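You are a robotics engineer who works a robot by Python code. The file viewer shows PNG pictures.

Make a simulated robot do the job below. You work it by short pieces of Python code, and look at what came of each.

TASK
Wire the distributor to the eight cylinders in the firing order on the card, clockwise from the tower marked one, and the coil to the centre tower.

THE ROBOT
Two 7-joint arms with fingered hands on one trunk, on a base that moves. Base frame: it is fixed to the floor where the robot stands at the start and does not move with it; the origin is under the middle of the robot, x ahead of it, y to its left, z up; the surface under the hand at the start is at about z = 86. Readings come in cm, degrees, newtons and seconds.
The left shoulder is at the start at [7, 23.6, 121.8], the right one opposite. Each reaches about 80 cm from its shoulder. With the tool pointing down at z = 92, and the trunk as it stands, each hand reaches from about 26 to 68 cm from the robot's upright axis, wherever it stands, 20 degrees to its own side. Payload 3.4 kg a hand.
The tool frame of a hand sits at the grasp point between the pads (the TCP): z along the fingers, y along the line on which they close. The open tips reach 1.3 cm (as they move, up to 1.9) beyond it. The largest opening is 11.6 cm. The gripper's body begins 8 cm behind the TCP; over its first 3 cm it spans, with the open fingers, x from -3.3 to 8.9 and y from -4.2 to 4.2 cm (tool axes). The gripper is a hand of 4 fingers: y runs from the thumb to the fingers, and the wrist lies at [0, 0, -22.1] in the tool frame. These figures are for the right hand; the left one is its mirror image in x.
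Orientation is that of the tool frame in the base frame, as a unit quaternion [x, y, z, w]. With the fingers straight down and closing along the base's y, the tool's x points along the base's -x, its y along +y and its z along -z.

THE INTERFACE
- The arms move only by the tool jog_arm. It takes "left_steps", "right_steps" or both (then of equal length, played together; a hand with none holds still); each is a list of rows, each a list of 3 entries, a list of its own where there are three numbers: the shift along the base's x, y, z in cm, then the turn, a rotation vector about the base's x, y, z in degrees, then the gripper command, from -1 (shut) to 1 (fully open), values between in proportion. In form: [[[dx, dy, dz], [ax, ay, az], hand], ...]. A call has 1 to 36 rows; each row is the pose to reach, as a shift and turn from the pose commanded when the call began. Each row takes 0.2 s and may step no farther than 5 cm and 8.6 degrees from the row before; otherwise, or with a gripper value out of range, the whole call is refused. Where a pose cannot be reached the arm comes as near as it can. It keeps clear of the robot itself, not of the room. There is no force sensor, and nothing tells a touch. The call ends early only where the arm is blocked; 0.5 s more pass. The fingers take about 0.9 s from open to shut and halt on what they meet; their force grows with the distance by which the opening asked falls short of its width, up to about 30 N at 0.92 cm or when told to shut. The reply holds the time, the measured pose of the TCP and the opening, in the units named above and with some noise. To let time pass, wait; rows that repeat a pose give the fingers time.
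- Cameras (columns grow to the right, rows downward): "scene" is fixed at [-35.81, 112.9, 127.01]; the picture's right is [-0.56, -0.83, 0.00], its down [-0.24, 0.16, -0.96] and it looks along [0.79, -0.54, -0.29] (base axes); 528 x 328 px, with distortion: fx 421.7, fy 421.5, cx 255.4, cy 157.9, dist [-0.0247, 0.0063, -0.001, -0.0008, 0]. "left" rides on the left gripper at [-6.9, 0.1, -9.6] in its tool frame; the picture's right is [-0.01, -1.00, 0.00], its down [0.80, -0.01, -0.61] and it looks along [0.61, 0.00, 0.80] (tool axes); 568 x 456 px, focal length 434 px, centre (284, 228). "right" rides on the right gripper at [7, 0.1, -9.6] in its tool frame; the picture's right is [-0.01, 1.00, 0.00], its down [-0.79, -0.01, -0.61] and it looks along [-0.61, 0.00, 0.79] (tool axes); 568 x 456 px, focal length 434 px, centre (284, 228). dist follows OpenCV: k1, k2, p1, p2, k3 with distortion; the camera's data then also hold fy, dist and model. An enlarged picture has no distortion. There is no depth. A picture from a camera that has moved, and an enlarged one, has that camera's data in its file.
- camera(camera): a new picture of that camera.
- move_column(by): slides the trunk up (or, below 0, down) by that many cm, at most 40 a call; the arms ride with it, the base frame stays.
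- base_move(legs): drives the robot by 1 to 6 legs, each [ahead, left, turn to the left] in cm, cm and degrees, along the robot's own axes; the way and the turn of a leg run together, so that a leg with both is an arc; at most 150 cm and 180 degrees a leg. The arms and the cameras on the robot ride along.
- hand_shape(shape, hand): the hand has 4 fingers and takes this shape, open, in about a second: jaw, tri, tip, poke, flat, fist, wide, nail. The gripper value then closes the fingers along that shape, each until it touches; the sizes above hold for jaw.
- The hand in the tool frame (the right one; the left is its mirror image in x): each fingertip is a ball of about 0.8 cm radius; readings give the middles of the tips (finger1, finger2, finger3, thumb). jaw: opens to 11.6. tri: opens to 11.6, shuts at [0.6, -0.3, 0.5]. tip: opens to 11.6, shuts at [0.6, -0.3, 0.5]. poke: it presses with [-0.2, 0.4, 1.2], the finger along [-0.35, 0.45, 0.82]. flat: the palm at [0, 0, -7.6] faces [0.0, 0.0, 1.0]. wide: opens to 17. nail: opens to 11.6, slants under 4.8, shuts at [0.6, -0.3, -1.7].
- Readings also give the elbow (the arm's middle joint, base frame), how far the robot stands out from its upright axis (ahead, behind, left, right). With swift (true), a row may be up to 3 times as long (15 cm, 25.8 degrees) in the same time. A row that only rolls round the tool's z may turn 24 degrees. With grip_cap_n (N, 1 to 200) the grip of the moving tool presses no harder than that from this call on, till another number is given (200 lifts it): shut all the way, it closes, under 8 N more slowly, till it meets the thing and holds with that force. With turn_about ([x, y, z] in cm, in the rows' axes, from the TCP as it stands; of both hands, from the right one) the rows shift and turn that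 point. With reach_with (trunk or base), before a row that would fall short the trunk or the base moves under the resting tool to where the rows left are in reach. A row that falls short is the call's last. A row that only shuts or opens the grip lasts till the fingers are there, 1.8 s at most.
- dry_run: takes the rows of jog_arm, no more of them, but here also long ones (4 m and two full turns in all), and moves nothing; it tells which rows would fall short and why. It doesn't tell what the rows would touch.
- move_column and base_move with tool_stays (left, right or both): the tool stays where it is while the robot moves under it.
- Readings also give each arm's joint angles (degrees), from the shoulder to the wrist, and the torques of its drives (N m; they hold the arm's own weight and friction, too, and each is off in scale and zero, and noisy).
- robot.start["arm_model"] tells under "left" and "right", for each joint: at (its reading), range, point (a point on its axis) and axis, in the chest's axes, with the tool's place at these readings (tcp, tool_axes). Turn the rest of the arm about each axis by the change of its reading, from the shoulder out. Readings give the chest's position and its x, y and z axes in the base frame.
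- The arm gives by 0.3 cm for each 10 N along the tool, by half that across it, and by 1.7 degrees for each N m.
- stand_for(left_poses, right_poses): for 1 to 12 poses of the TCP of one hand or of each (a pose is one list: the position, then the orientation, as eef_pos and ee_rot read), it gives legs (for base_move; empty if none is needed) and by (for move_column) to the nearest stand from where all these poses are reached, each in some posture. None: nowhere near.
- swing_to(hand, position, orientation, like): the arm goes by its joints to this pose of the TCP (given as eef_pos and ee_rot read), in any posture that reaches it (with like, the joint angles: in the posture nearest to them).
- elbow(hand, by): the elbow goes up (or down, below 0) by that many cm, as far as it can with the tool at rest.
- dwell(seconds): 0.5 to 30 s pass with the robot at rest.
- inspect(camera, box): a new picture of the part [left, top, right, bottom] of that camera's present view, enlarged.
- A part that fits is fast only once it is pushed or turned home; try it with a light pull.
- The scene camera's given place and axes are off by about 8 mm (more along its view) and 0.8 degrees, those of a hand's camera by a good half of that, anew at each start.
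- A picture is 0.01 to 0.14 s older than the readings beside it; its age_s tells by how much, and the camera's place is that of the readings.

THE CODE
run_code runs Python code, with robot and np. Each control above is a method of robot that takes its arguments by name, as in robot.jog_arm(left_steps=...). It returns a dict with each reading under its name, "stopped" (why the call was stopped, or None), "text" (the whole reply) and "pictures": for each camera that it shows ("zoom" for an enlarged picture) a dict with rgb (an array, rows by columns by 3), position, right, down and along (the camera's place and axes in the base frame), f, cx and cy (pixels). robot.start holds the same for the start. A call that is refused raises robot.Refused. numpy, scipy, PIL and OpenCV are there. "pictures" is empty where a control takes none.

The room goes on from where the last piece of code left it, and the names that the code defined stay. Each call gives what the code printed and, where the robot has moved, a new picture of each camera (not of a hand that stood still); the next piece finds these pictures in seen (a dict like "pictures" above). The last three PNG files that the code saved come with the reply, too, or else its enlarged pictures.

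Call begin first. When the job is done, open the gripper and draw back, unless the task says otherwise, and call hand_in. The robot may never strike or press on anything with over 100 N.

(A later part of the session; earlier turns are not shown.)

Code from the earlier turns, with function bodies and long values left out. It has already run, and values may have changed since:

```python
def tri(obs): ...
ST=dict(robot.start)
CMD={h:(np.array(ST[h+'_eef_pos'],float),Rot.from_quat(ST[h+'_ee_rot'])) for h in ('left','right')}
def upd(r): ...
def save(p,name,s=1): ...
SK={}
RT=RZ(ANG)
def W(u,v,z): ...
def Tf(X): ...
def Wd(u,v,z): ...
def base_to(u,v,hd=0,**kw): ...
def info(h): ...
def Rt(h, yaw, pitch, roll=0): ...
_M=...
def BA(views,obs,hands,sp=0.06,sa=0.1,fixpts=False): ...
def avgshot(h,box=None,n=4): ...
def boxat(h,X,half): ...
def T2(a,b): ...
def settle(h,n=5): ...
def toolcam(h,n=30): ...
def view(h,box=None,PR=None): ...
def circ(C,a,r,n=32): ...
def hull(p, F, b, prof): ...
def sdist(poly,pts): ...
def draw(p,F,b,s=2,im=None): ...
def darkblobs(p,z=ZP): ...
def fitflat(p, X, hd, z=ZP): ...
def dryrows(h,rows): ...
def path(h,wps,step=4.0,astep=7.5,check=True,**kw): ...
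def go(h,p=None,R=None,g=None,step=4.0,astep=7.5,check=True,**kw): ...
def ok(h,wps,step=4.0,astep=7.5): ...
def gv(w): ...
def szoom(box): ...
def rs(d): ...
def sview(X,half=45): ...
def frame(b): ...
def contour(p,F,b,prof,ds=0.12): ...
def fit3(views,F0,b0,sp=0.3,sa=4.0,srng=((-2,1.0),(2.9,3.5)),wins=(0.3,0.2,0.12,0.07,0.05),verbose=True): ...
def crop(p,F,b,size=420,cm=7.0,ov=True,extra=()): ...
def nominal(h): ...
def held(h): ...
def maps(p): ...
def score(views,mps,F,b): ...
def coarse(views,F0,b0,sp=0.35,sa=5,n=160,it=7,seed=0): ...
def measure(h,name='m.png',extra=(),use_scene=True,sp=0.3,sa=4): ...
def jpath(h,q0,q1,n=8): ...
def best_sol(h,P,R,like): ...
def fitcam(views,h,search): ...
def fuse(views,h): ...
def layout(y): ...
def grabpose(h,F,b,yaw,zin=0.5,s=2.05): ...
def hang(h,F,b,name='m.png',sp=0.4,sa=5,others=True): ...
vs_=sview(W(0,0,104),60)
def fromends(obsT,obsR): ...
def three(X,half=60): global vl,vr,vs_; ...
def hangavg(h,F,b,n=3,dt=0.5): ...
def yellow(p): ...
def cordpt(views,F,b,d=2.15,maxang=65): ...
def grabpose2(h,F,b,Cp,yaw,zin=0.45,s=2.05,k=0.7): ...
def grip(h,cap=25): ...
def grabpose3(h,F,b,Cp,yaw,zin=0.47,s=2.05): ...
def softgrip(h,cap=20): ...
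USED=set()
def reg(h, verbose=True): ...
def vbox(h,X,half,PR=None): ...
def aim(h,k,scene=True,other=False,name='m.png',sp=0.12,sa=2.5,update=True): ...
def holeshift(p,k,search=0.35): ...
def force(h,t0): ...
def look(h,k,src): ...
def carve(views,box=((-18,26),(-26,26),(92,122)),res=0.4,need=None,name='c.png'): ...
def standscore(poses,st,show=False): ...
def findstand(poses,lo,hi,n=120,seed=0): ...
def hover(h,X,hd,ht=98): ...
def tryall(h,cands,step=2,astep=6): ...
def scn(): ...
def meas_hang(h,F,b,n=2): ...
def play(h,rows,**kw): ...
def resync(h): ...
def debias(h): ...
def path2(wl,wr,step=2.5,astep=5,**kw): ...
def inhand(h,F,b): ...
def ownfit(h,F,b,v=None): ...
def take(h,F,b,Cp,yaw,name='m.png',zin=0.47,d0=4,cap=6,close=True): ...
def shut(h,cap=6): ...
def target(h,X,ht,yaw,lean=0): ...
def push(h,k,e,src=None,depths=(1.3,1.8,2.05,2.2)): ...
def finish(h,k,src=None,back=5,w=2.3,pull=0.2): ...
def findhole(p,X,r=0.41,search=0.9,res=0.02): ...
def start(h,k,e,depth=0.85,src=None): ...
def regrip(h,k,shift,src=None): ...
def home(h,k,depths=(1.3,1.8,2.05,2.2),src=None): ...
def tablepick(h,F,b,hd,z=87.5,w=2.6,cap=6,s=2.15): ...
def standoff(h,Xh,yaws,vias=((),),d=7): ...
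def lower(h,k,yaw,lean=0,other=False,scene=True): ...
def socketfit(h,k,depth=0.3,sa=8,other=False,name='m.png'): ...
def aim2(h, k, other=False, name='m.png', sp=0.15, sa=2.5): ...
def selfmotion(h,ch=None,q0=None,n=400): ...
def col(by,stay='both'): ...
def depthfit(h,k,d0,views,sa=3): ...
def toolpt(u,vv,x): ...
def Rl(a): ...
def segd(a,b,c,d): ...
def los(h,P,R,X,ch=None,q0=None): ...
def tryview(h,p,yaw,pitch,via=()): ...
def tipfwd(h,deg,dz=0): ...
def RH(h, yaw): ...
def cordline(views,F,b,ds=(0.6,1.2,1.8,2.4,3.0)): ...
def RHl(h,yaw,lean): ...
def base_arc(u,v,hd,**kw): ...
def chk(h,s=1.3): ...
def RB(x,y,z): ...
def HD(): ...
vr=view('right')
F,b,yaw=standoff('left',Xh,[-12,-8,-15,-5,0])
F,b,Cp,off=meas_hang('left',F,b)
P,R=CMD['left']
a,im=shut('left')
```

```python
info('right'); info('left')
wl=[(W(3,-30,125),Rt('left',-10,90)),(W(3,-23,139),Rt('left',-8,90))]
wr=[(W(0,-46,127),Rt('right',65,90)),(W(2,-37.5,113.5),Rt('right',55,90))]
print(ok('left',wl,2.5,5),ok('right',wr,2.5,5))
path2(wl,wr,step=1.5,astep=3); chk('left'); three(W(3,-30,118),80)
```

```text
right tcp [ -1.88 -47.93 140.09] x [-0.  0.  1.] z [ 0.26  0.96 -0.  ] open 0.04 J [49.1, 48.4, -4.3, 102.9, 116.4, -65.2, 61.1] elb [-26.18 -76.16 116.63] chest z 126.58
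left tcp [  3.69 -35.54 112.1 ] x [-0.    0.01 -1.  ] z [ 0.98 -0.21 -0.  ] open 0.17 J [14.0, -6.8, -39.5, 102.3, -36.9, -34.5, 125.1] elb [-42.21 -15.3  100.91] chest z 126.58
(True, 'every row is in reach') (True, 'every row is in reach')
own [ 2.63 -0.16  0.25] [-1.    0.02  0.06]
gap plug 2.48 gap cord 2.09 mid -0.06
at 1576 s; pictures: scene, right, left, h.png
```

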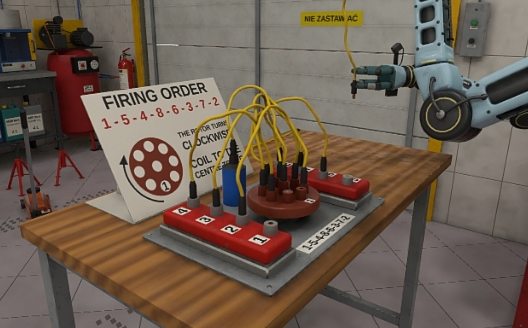

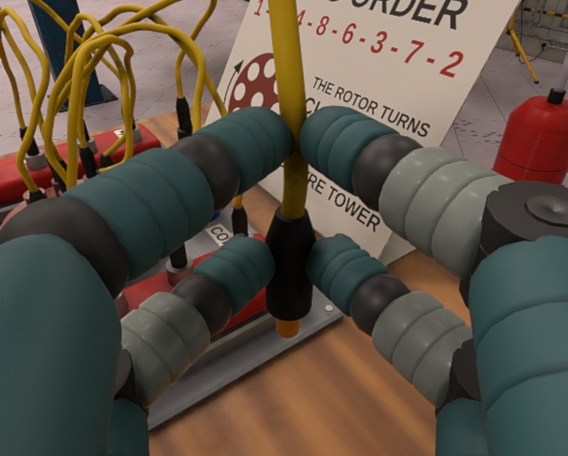

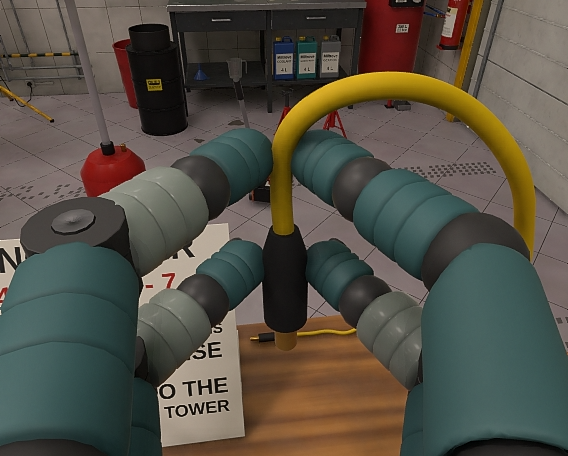

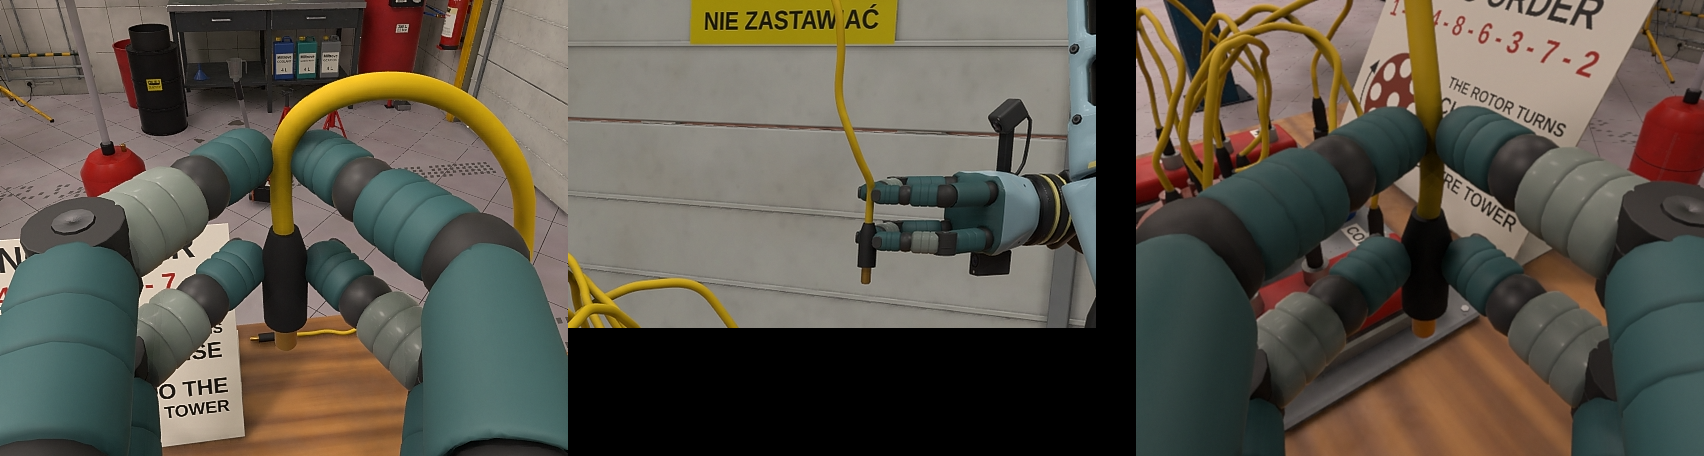

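```python
path('left',[(W(3,-23,139),Rt('left',-18,90))],step=1,astep=2)
go('right',g=gv(4)); P,R=CMD['right']; go('right',P-R.apply([0,0,7]),R,step=1.5)
go('right',W(-2,-44,109),Rt('right',48,108),step=2,astep=4)
upd(robot.dwell(seconds=14)); chk('left'); three(W(3,-32,112),70)
```

```text
own [ 2.65 -0.16  0.28] [-1.    0.02  0.07]
gap plug 2.48 gap cord 2.09 mid -0.06
at 1595 s; pictures: scene, right, left, h.png
```

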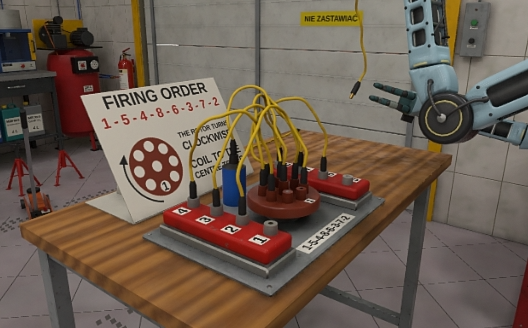

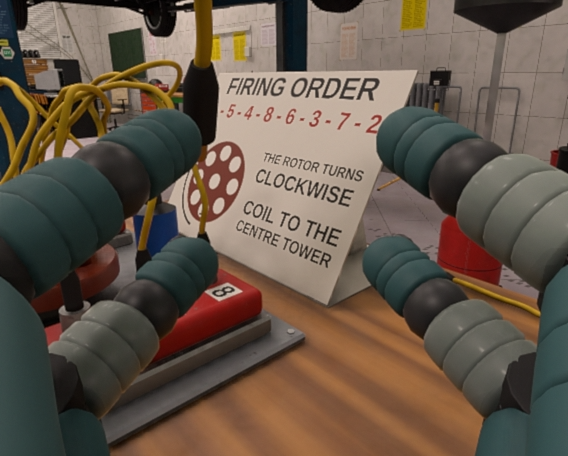

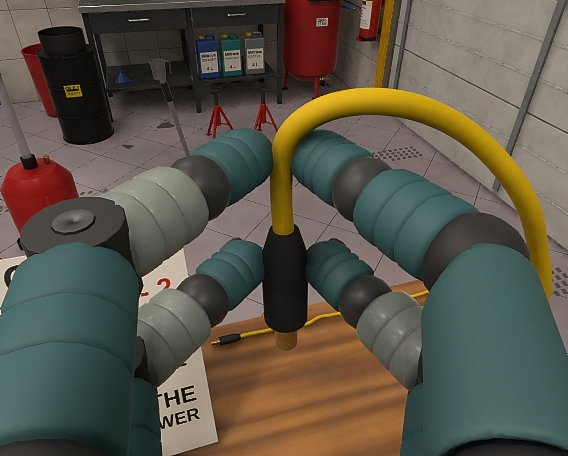

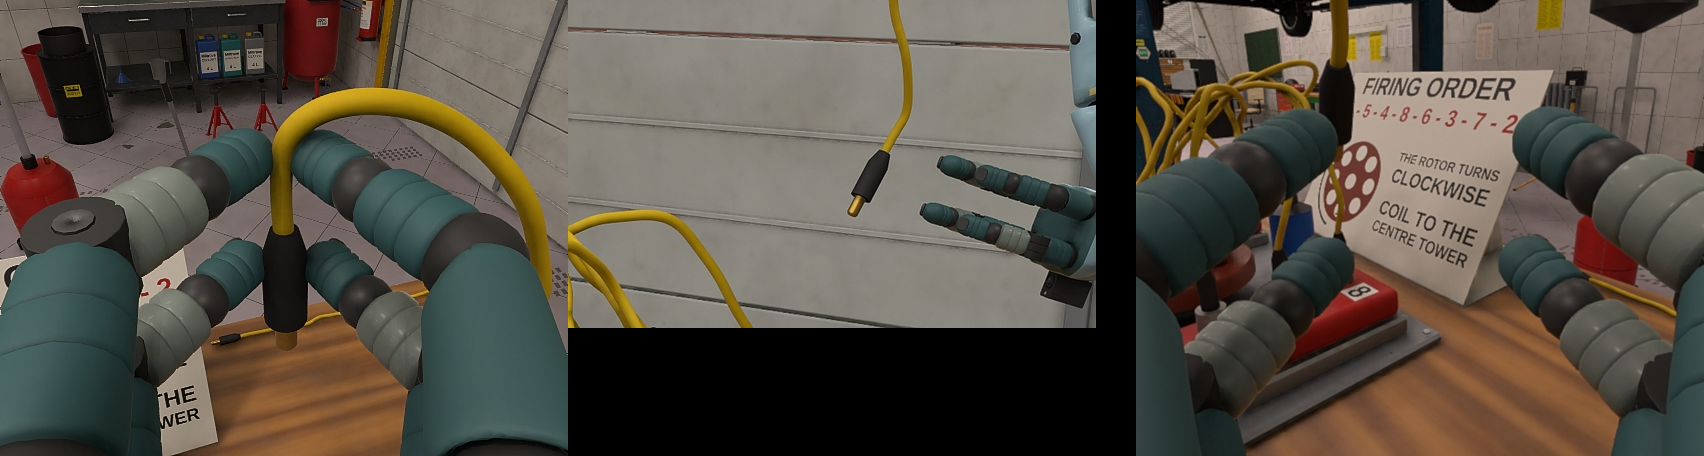

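```python
Xr,r1=tri([(vs_,883-568,151),(vr,1337-1136,66)]); Xf,r2=tri([(vs_,860-568,196),(vr,1336-1136,138)]); print(Tf(Xr),r1,Tf(Xf),r2,np.linalg.norm(Xr-Xf))
b=(Xr-Xf)/np.linalg.norm(Xr-Xf); F=Xf; print(RT.inv().apply(b))
for yaw in (45,50,55,60):
    Pg,Rg,zg=grabpose('right',F,b,yaw,0.4); print(yaw,ok('right',[(Pg-zg*9,Rg),(Pg,Rg)],2,5), RT.inv().apply(zg))
```

```text
[  0.99 -35.56 112.9 ] [0.114034436639623, 0.11403443663960298] [  1.72 -33.92 109.85] [0.12978609896269397, 0.1297860989626838] 3.5445536429278417
[-0.2  -0.46  0.86]
45 (True, 'every row is in reach') [0.69 0.55 0.46]
50 (True, 'every row is in reach') [0.62 0.62 0.48]
55 (True, 'every row is in reach') [0.54 0.68 0.49]
60 (True, 'every row is in reach') [0.46 0.73 0.5 ]
at 1595 s; pictures: scene
```

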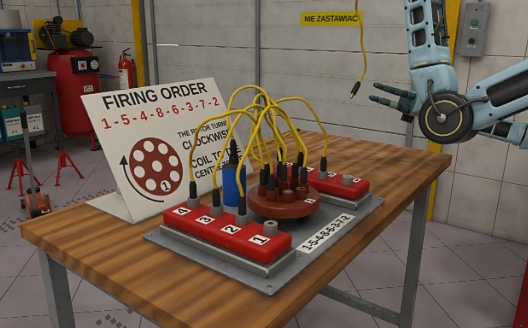

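```python
yaw=50; Pg,Rg,zg=grabpose('right',F,b,yaw,0.4)
for dd in (9,8,7.5,7): go('right',Pg-zg*dd,Rg,step=2,astep=4)
debias('right'); upd(robot.dwell(seconds=2)); info('right')
F,b=hang('right',F,b,sp=0.5,sa=6,name='h.png'); F,b,Cp,off=meas_hang('right',F,b)
```

```text
debias right 7 [ 0.09  0.12 -0.02] [-0.19  0.09 -0.16]
right tcp [ -3.72 -40.24 109.47] x [-0.2  -0.46  0.86] z [0.63 0.62 0.48] open 3.97 J [-12.5, -3.0, 0.8, 107.8, 124.5, -43.2, -15.0] elb [-47.64 -57.55  99.22] chest z 126.52
fit n [134, 133] med cm 0.008
hang score 9.3 [  1.72 -33.89 109.86] [-0.2  -0.51  0.84]
fit n [134, 133] med cm 0.008
hang score 9.3 [  1.73 -33.89 109.86] [-0.2  -0.51  0.84]
fit n [134, 133] med cm 0.007
hang score 9.4 [  1.73 -33.89 109.86] [-0.2  -0.51  0.84]
cord off [-0.08  0.13  0.05] 0.23
at 1602 s; pictures: scene, right, left, h.png
```

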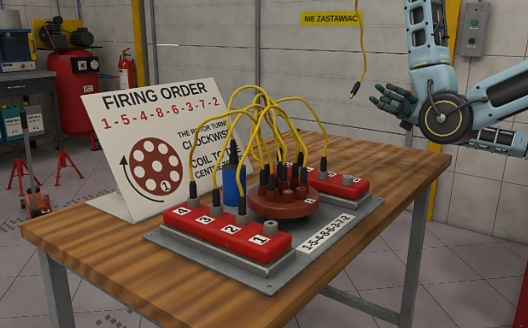

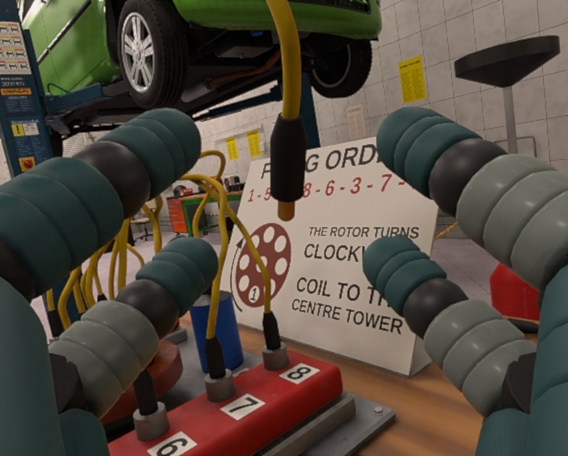

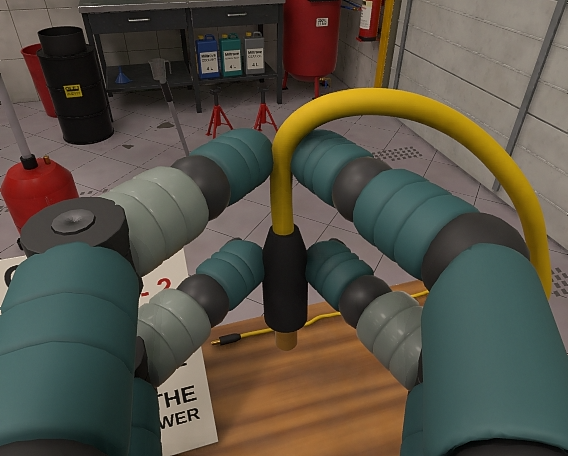

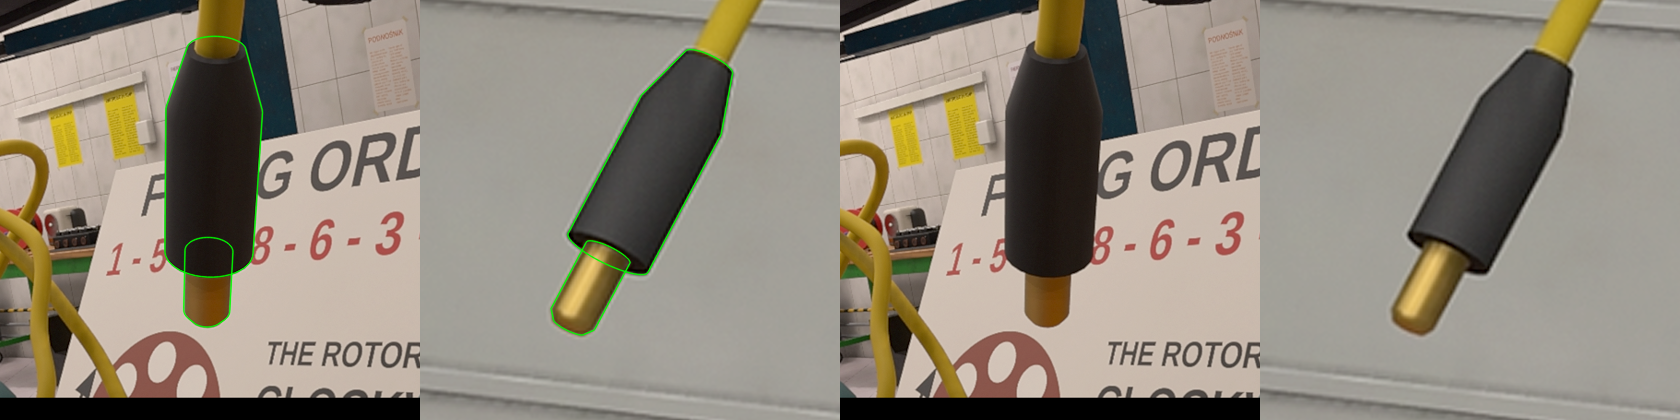

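```python
take('right',F,b,F+5.85*b,yaw,zin=0.4,close=False)
```

```text
planned [-1.9 -0.   0.4] own [-1.86 -0.    0.39]
own+scene [-1.9  -0.    0.42]
at 1605 s; pictures: scene, right, m.png
```

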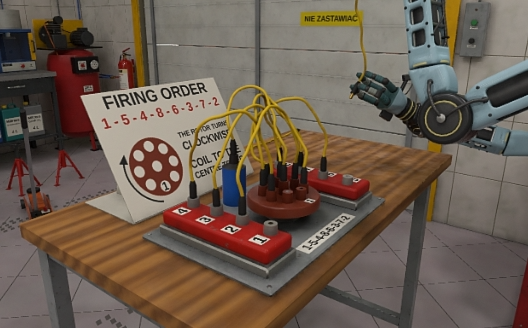

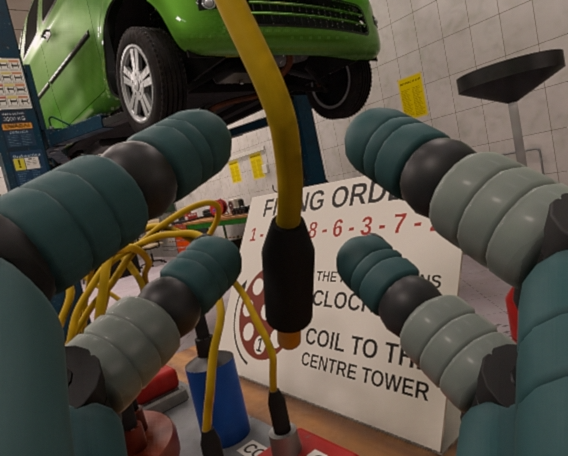

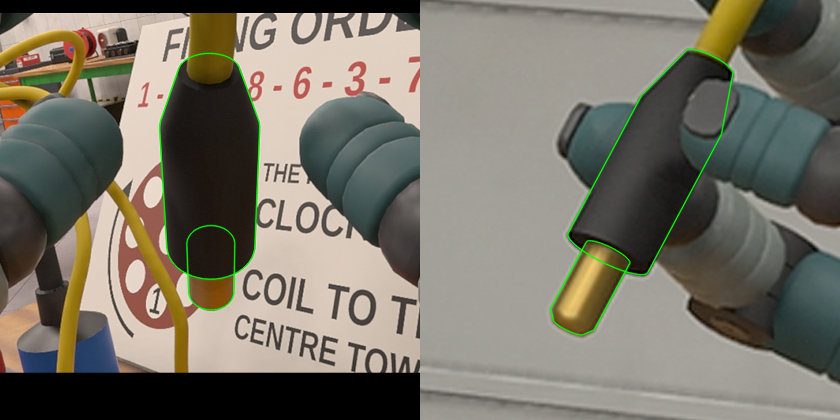

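```python
a,im=shut('right'); save(np.hstack(im),'m.png'); chk('right'); chk('left')
```

```text
gap plug 2.59 gap cord 1.84 mid -0.08
after [-1.89 -0.09  0.42] [1.   0.   0.05]
own [-2.63 -0.09  0.39] [1.   0.   0.05]
gap plug 2.59 gap cord 1.84 mid -0.08
own [ 2.66 -0.16  0.28] [-1.    0.02  0.07]
gap plug 2.48 gap cord 2.09 mid -0.06
at 1609 s; pictures: scene, right, left, m.png
```

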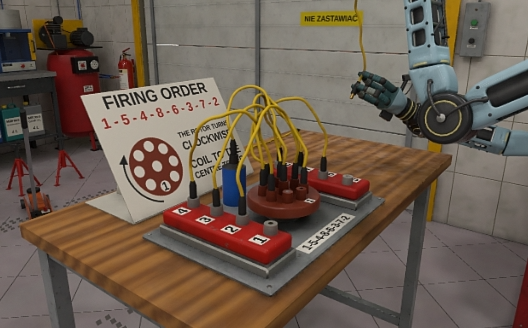

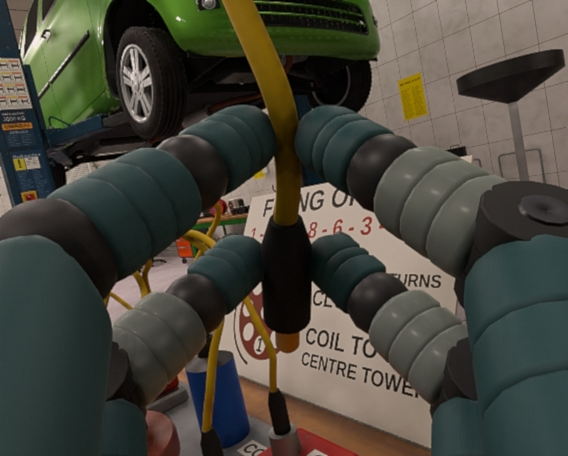

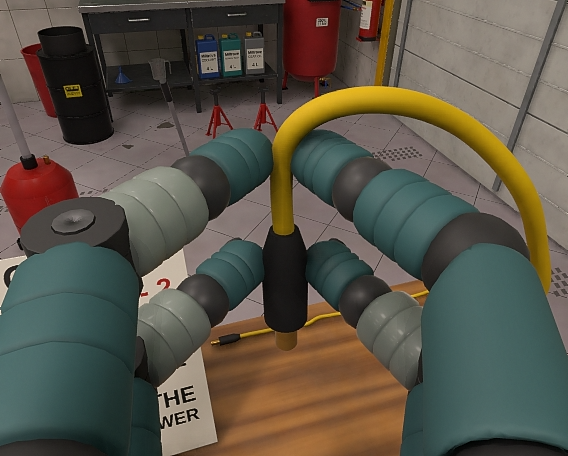

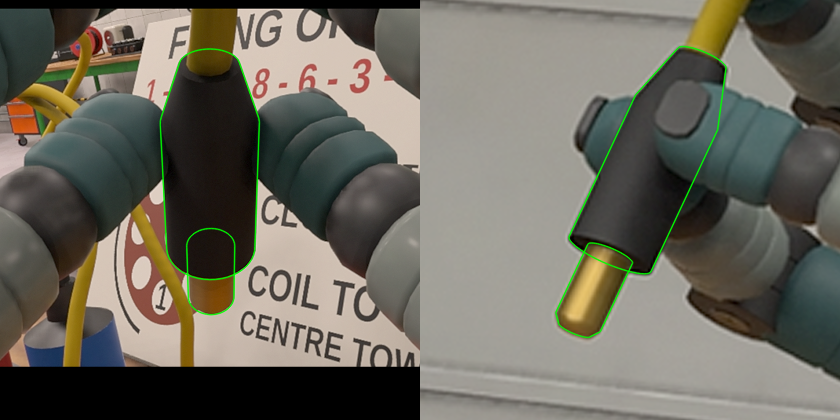

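```python
print({k:Tf(SK[k]).round(2) for k in SK}); print(USED)
```

```text
{'C': array([ 0.61, -0.02, 95.71]), 'N': array([ 5.02, -0.01, 94.91]), 'NE': array([ 3.73, -3.13, 94.91]), 'E': array([ 0.62, -4.43, 94.91]), 'SE': array([-2.5 , -3.15, 94.91]), 'S': array([-3.8 , -0.04, 94.91]), 'SW': array([-2.52,  3.09, 94.91]), 'W': array([ 0.59,  4.39, 94.91]), 'NW': array([ 3.71,  3.11, 94.91]), 'coil': array([14.44,  0.03, 98.92]), 'c8': array([ 12.3 , -15.31,  93.9 ]), 'c7': array([  5.87, -15.34,  93.9 ]), 'c6': array([ -0.55, -15.36,  93.9 ]), 'c5': array([ -6.97, -15.38,  93.9 ]), 'c1': array([-7.08, 15.28, 93.9 ]), 'c2': array([-0.65, 15.31, 93.9 ]), 'c3': array([ 5.77, 15.33, 93.9 ]), 'c4': array([12.19, 15.35, 93.9 ])}
{'coil', 'SE', 'W', 'c8', 'c3', 'c4', 'c7', 'c2', 'E', 'C', 'N', 'NW', 'NE', 'c6'}
at 1609 s; pictures: none, as the robot has not moved
```

```python
poses=[('left','SWhi',*target('left',SK['SW'],6,-8,1)),('left','SW',*target('left',SK['SW'],-2,-8,1)),
('right','hold',W(-6,-11,119),RH('right',50)),('right','c5',*target('right',SK['c5'],-2,50,2)),('right','c5hi',*target('right',SK['c5'],8,50,2)),
('left','back',W(-13,5,103),Rt('left',-30,90))]
st=findstand(poses,[-66,-35,-20,120],[-52,5,25,131],n=90)
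```

```text
[-55. -33.  25. 124.] -61.0
   left SWhi [151. -23.  -3.  26.  89. -31.  88.] 55.9 -56 [-74.86 -26.96  48.08]
   left SW [150. -23.  -2.  24.  92. -33.  84.] 54.3 -54 [-75.12 -26.58  47.89]
   right hold [170.  11. -86.  11.  20. -72.  73.] 48.8 -49 [-39.75  -9.18  51.62]
   right c5 [ 170.    6.  -94.    7.   24. -102.   71.] 43.3 -43 [-42.22 -10.32  51.68]
   right c5hi [ 170.   14.  -86.   26.   33. -113.   89.] 53.0 -53 [-38.83  -8.53  51.49]
   left back [146. -23.   3.  19. 109. -56.  62.] 48.9 -49 [-76.27 -25.32  47.2 ]
at 1609 s; pictures: none, as the robot has not moved
```

```python
st=findstand(poses,[-66,-35,120,-20],[-52,5,131,25],n=90)
for s_ in ([-58,-20,126,8],[-60,-15,126,0],[-57,-25,126,15]):
    print(s_,standscore(poses,s_,True))
```

```text
[-65. -23. 127.  10.] 40.3
   left SWhi [ 13.  14. -16.  94.  25.  -9.  82.] 0.0 37 [-55.06   9.09 101.32]
   left SW [ 14.  17. -24.  79.  32.   7.  78.] 0.0 40 [-54.8   10.19 101.74]
   right hold [ 26.  13. -28. 108.  32. -30.  86.] 0.0 36 [-39.25 -46.98 103.57]
   right c5 [ 29.  35. -62.  87.  66.  16.  68.] 0.0 57 [-39.03 -55.61 106.34]
   right c5hi [ 13.  23. -29. 104.  54. -14.  64.] 0.0 40 [-44.01 -52.51 102.28]
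   left back [ 35.  64. -67. 101.  55.  23.  96.] 0.0 43 [-57.79  26.54 115.8 ]
   left SWhi [ -5.  13. -11. 114.  14. -14.  87.] 0.0 30 [-54.65   9.63  99.12]
   left SW [ -5.  14. -14. 100.  20.   2.  81.] 0.0 37 [-55.1   10.11  99.23]
   right hold [ 16.  14. -28. 123.  26. -36.  89.] 0.0 21 [-37.55 -46.35 100.85]
   right c5 [ 13.  38. -51. 102.  66.  11.  58.] 0.0 42 [-39.16 -56.37 103.89]
   right c5hi [  1.  25. -27. 119.  46. -17.  69.] 0.0 25 [-43.7  -52.42 100.67]
   left back [ -4.  71. -35. 119.  63.  22.  81.] 0.0 25 [-56.46  29.51 115.62]
[-58, -20, 126, 8] 23.506429326526554
   left SWhi [ -8.   6.  -7. 116.   1. -14.  93.] 0.0 28 [-54.41  10.77  98.69]
   left SW [-10.   5.  -7. 103.   9.   1.  84.] 0.0 28 [-55.09  10.44  98.7 ]
   right hold [ 24.  17. -31. 116.  43. -32.  81.] 0.0 28 [-40.21 -45.22 102.67]
   right c5 [  1.  10. -20.  94.  99. -30.   1.] 0.0 33 [-50.08 -42.6   98.95]
   right c5hi [ 12.  28. -32. 110.  74. -17.  49.] 0.0 34 [-45.78 -50.24 102.15]
   left back [-27.  53.  -8. 124.  50.   9.  80.] 0.0 20 [-58.44  29.99 109.79]
[-60, -15, 126, 0] 22.646243755210854
   left SWhi [  3.  20. -16. 108.  29. -11.  82.] 0.0 36 [-54.94   8.73 100.26]
   left SW [  4.  23. -24.  94.  33.   5.  79.] 0.0 46 [-54.98   9.94 100.72]
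   right hold [ 12.  10. -28. 126.  13. -38.  95.] 0.0 18 [-35.36 -47.48 100.04]
   right c5 [ -4.  25. -33. 106.  44.   3.  64.] 0.0 38 [-41.03 -55.66 100.38]
   right c5hi [ -6.  18. -24. 123.  27. -19.  79.] 0.0 21 [-42.33 -53.51  99.55]
   left back [ 27.  73. -64. 111.  51.  26.  99.] 0.0 33 [-57.41  25.43 117.32]
[-57, -25, 126, 15] 21.043147173827947
at 1609 s; pictures: none, as the robot has not moved
```

```python
wl=[(W(0,-15,128),RH('left',-12))]; wr=[(W(0,-33,121),RH('right',50)),(W(0,-30,127),RH('right',48))]
print(ok('left',wl,2.5,5),ok('right',wr,2.5,5))
path2(wl,wr,step=1.3,astep=3); chk('left'); chk('right')
three(W(0,-22,125),90)
```

```text
(True, 'every row is in reach') (True, 'every row is in reach')
own [ 2.66 -0.2   0.27] [-1.    0.01  0.09]
gap plug 2.73 gap cord 1.96 mid -0.18
own [-2.66 -0.1   0.49] [ 1.   -0.01  0.09]
gap plug 2.59 gap cord 1.84 mid -0.08
at 1614 s; pictures: scene, right, left, h.png
```

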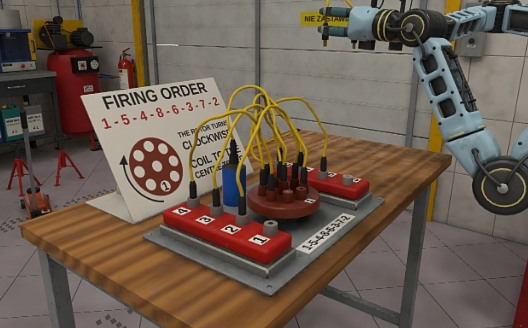

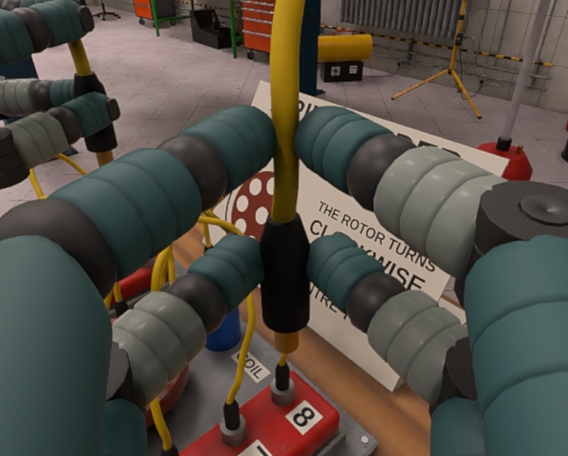

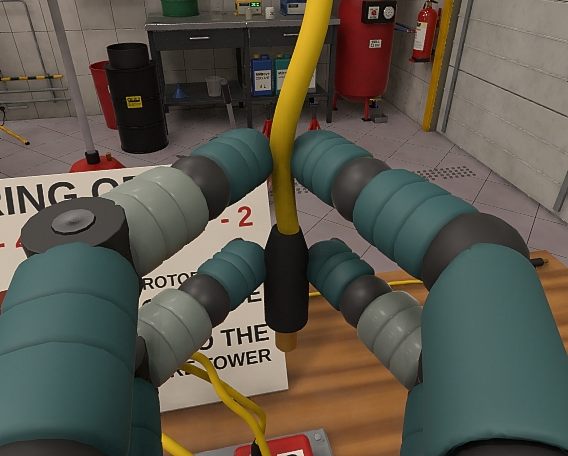

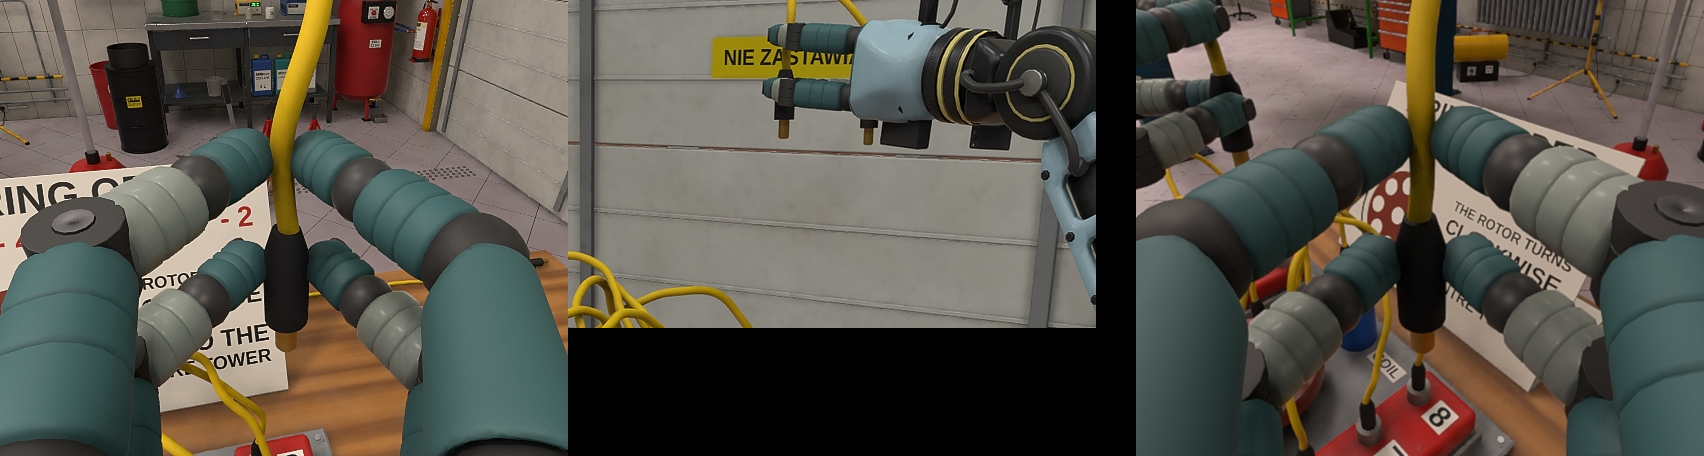

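```python
base_to(-63,-20,HD()); chk('left'); chk('right'); info('left'); info('right')
three(W(-5,-5,112),100)
```

```text
base [-63.28 -19.69] 8.1
own [ 2.62 -0.2   0.23] [-1.    0.01  0.09]
gap plug 2.73 gap cord 1.96 mid -0.18
own [-2.65 -0.1   0.48] [ 1.   -0.01  0.08]
gap plug 2.59 gap cord 1.84 mid -0.08
left tcp [ -8.39   1.12 128.01] x [ 0.07 -0.01 -1.  ] z [ 0.98 -0.21  0.07] open 0.14 J [21.2, 7.6, -8.9, 130.5, 16.4, -55.0, 91.5] elb [-47.71   9.72 101.9 ] chest z 126.36
right tcp [ -8.36 -13.96 126.96] x [-0.03 -0.04  1.  ] z [0.67 0.74 0.05] open 0.09 J [103.7, 52.4, -105.2, 124.9, 165.1, 32.7, 20.7] elb [-31.99 -59.56 129.84] chest z 126.36
at 1617 s; pictures: scene, right, left, h.png
```

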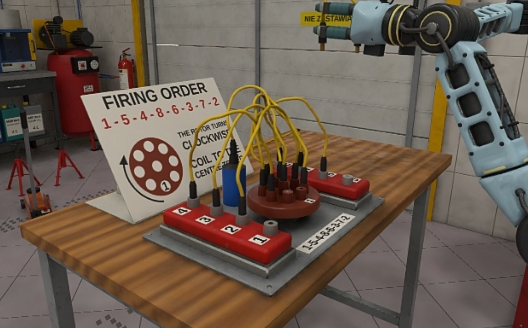

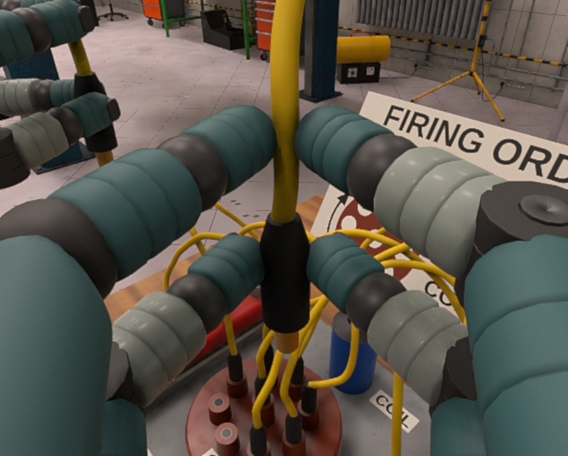

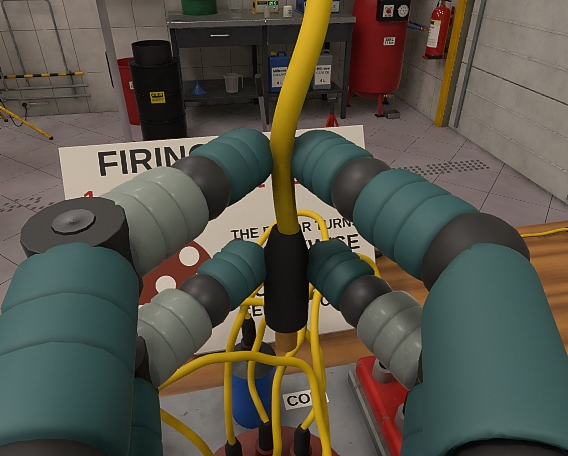

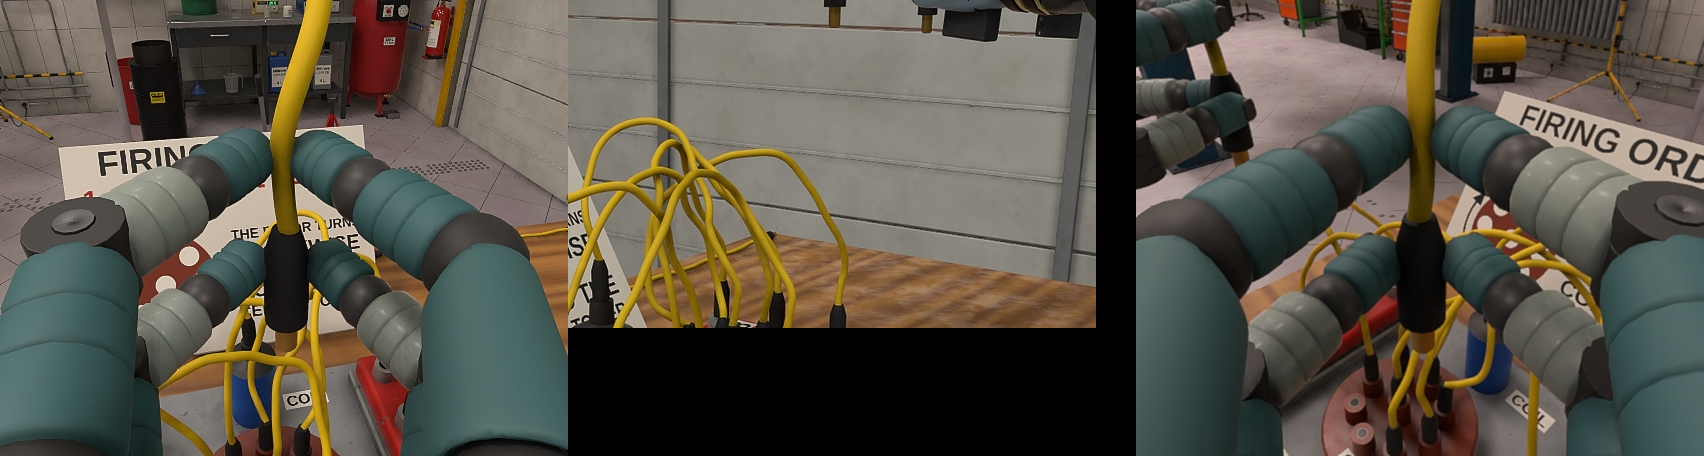

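```python
print(_M['right']['rg'])
print(ok('right',[(W(-7,-11,119),RH('right',50)),target('right',SK['c5'],8,50,2),target('right',SK['c5'],-2,50,2)],2,5))
print(ok('left',[(W(-8,3,112),RH('left',-8)),target('left',SK['SW'],4,-8,1),target('left',SK['SW'],-2,-8,1)],2,5))
```

```text
[[ -66.  170.]
 [ -23.  147.]
 [-147.  147.]
 [   2.  144.]
 [-164.  164.]
 [-115.  115.]
 [-172.  172.]]
(True, 'every row is in reach')
(True, 'every row is in reach')
at 1617 s; pictures: scene
```

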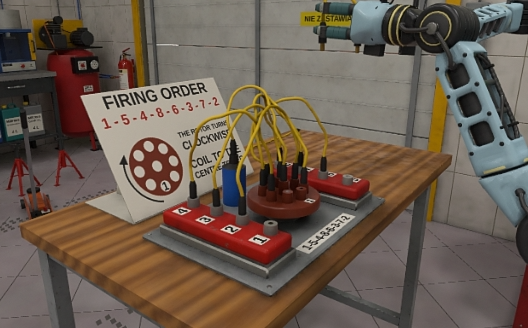

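```python
wl=[(W(-8.5,3,112),RH('left',-8)),target('left',SK['SW']+Wd(-3,0,0),5,-6,1)]
wr=[(W(-8,-12,123),RH('right',48)),(W(-7,-11,120),RH('right',48))]
path2(wl,wr,step=1.3,astep=3); chk('left'); chk('right'); info('left'); info('right')
three(W(-3,0,103),60)
```

```text
own [ 2.61 -0.19  0.24] [-1.    0.01  0.07]
gap plug 2.73 gap cord 1.96 mid -0.18
own [-2.61 -0.1   0.45] [ 1.   -0.    0.07]
gap plug 2.59 gap cord 1.84 mid -0.08
left tcp [ -6.17   3.35 105.36] x [ 0.05  0.01 -1.  ] z [ 0.99 -0.1   0.05] open 0.14 J [-2.2, 7.3, -10.5, 108.8, 12.8, -12.2, 83.4] elb [-58.09   7.75  99.01] chest z 126.34
right tcp [ -7.07 -10.86 120.08] x [-0.04 -0.04  1.  ] z [0.66 0.74 0.05] open 0.09 J [90.8, 44.4, -104.3, 117.0, 150.7, 36.2, 26.2] elb [-29.79 -56.24 125.71] chest z 126.34
at 1622 s; pictures: scene, right, left, h.png
```

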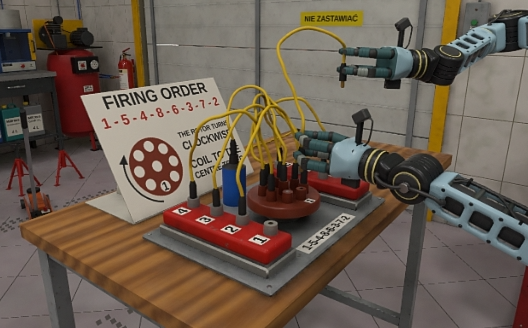

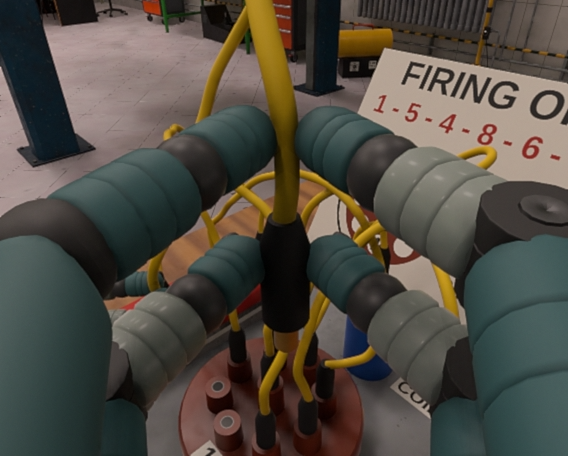

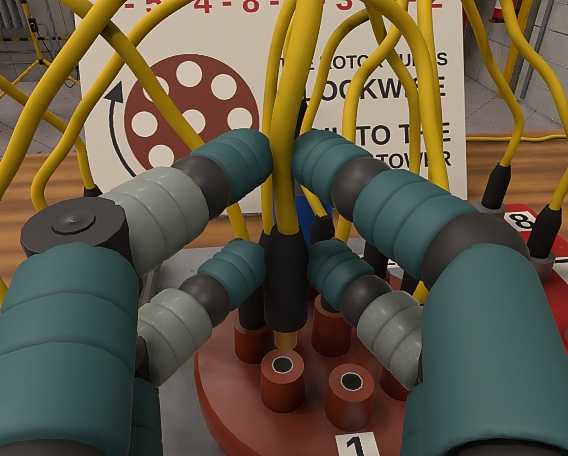

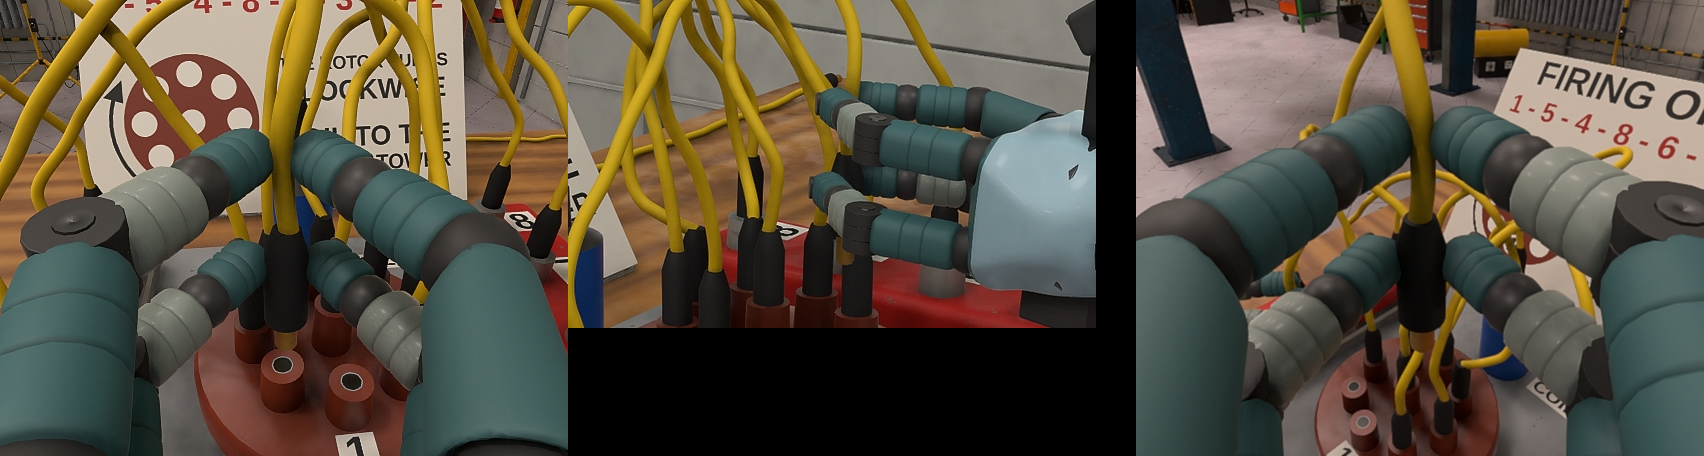

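```python
path('left',[target('left',SK['SW']+Wd(-1.2,0,0),2.6,-6,1),target('left',SK['SW'],2.2,-6,1)],step=1,astep=3); debias('left')
aim('left','SW',other=False)
e,F,b=lower('left','SW',-6,1)
```

```text
debias left 1 [-0.    0.07  0.07] [0.18 0.02 0.12]
left reg ['S', 'SW'] [0.03 0.06 0.01] [ 0.01 -0.    0.  ] res 0.1
left SW score 5.3 tip-hole [-0.03  0.14  2.17] tilt [ 1.14 -0.97] inhand [ 1.99 -0.13  0.46]
left reg ['S', 'SW'] [0.09 0.02 0.  ] [-0.01 -0.01  0.02] res 0.4
left SW score 4.2 tip-hole [ 0.07 -0.05  1.27] tilt [1.03 0.14] inhand [ 2.03 -0.16  0.53]
left reg ['S', 'SW'] [ 0.05 -0.07  0.  ] [-0.03 -0.01  0.02] res 0.4
left SW score 3.6 tip-hole [-0.03 -0.1   0.33] tilt [ 1.32 -0.04] inhand [ 2.05 -0.26  0.53]
at 1625 s; pictures: scene, left, m.png
```

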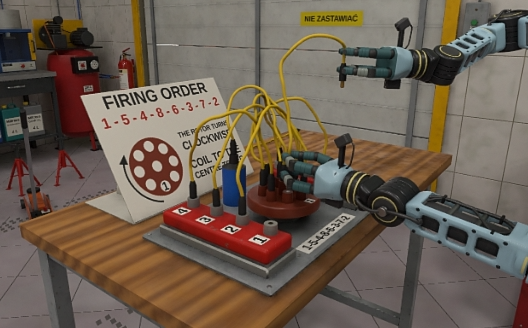

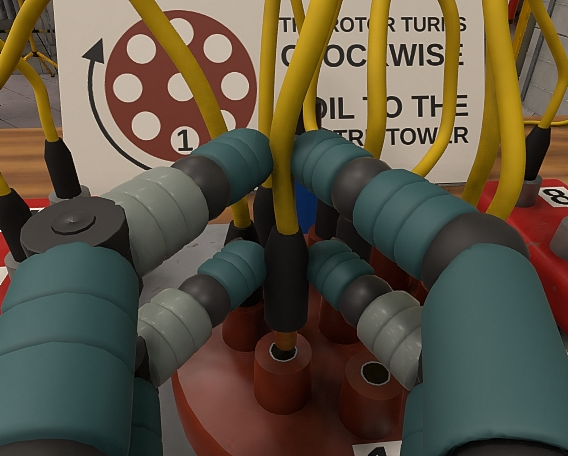

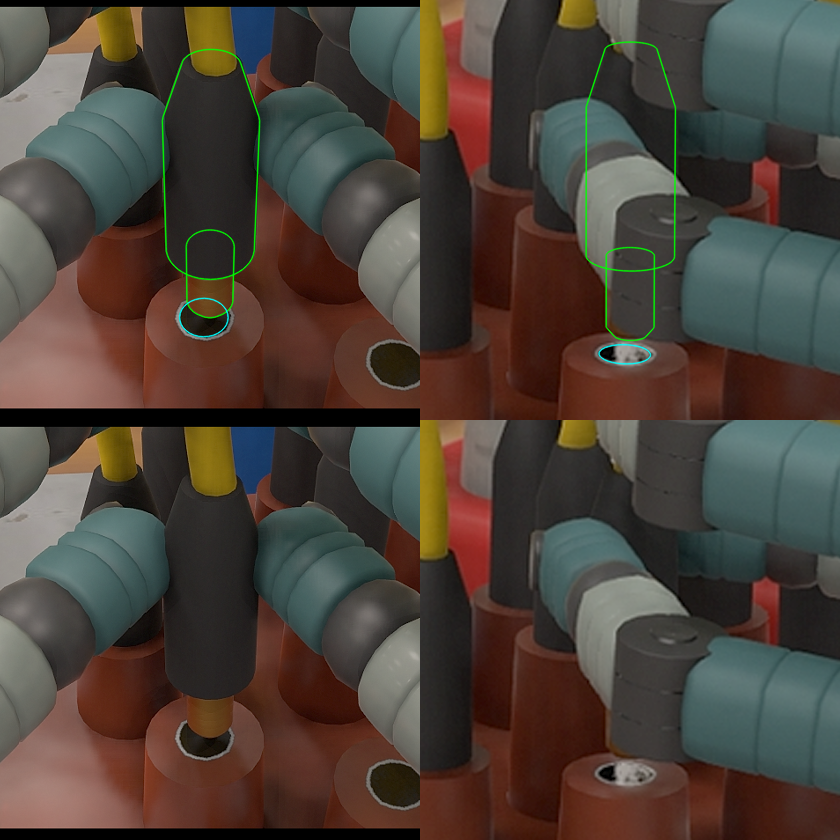

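```python
ims=start('left','SW',np.array([-0.03,-0.09,0.33])); save(np.hstack(ims),'m.png'); grip('left',6)
```

```text
0.45 [-0.06  0.04  0.1 ] [ 0.5 -0.4  2.1]
0.85 [-0.12 -0.07  0.21] [-0.  -0.5  6.6]
gap plug 2.71 gap cord 1.96 mid -0.17
at 1628 s; pictures: scene, left, m.png
```

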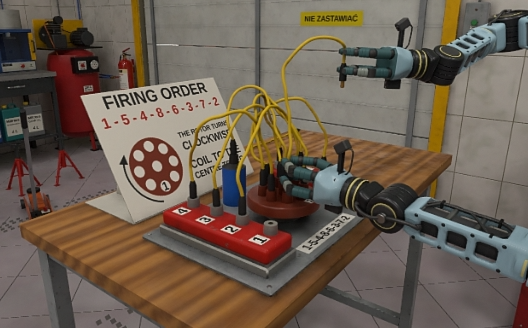

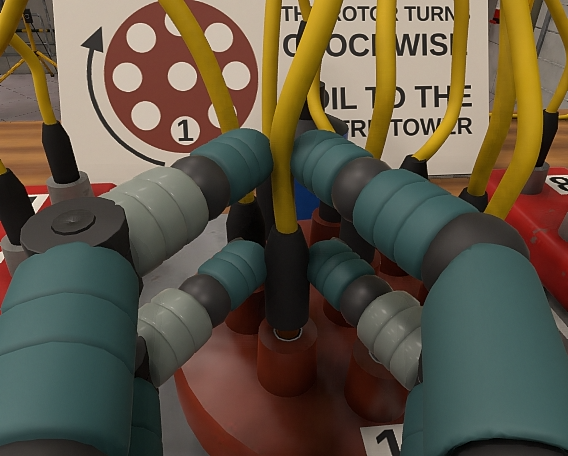

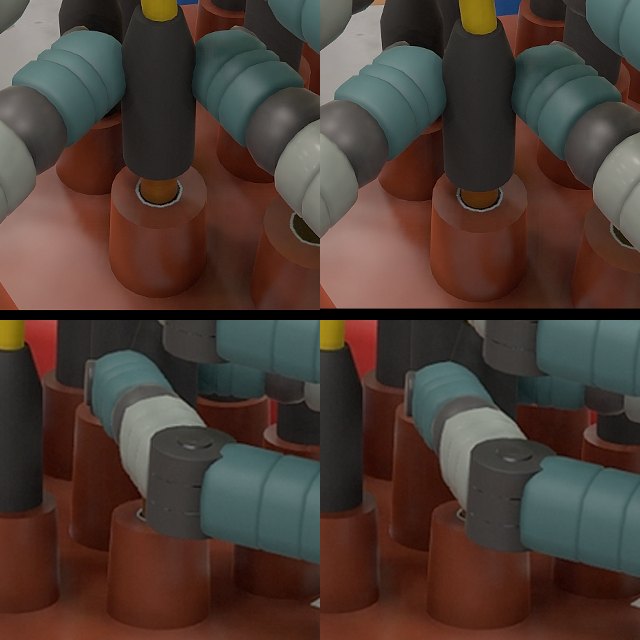

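```python
home('left','SW',depths=(1.3,1.7,2.0,2.2))
```

```text
1.3 [-0.09 -0.05  0.33] [-1.4  0.2  7.4]
1.7 [-0.06 -0.07  0.55] [-1.3 -0.5 14.6]
2.0 [-0.13 -0.06  0.68] [ 1.4 -0.5 12.6]
2.2 [-0.04 -0.01  0.58] [-0.5 -0.3 14.8]
at 1631 s; pictures: scene, left, m.png
```

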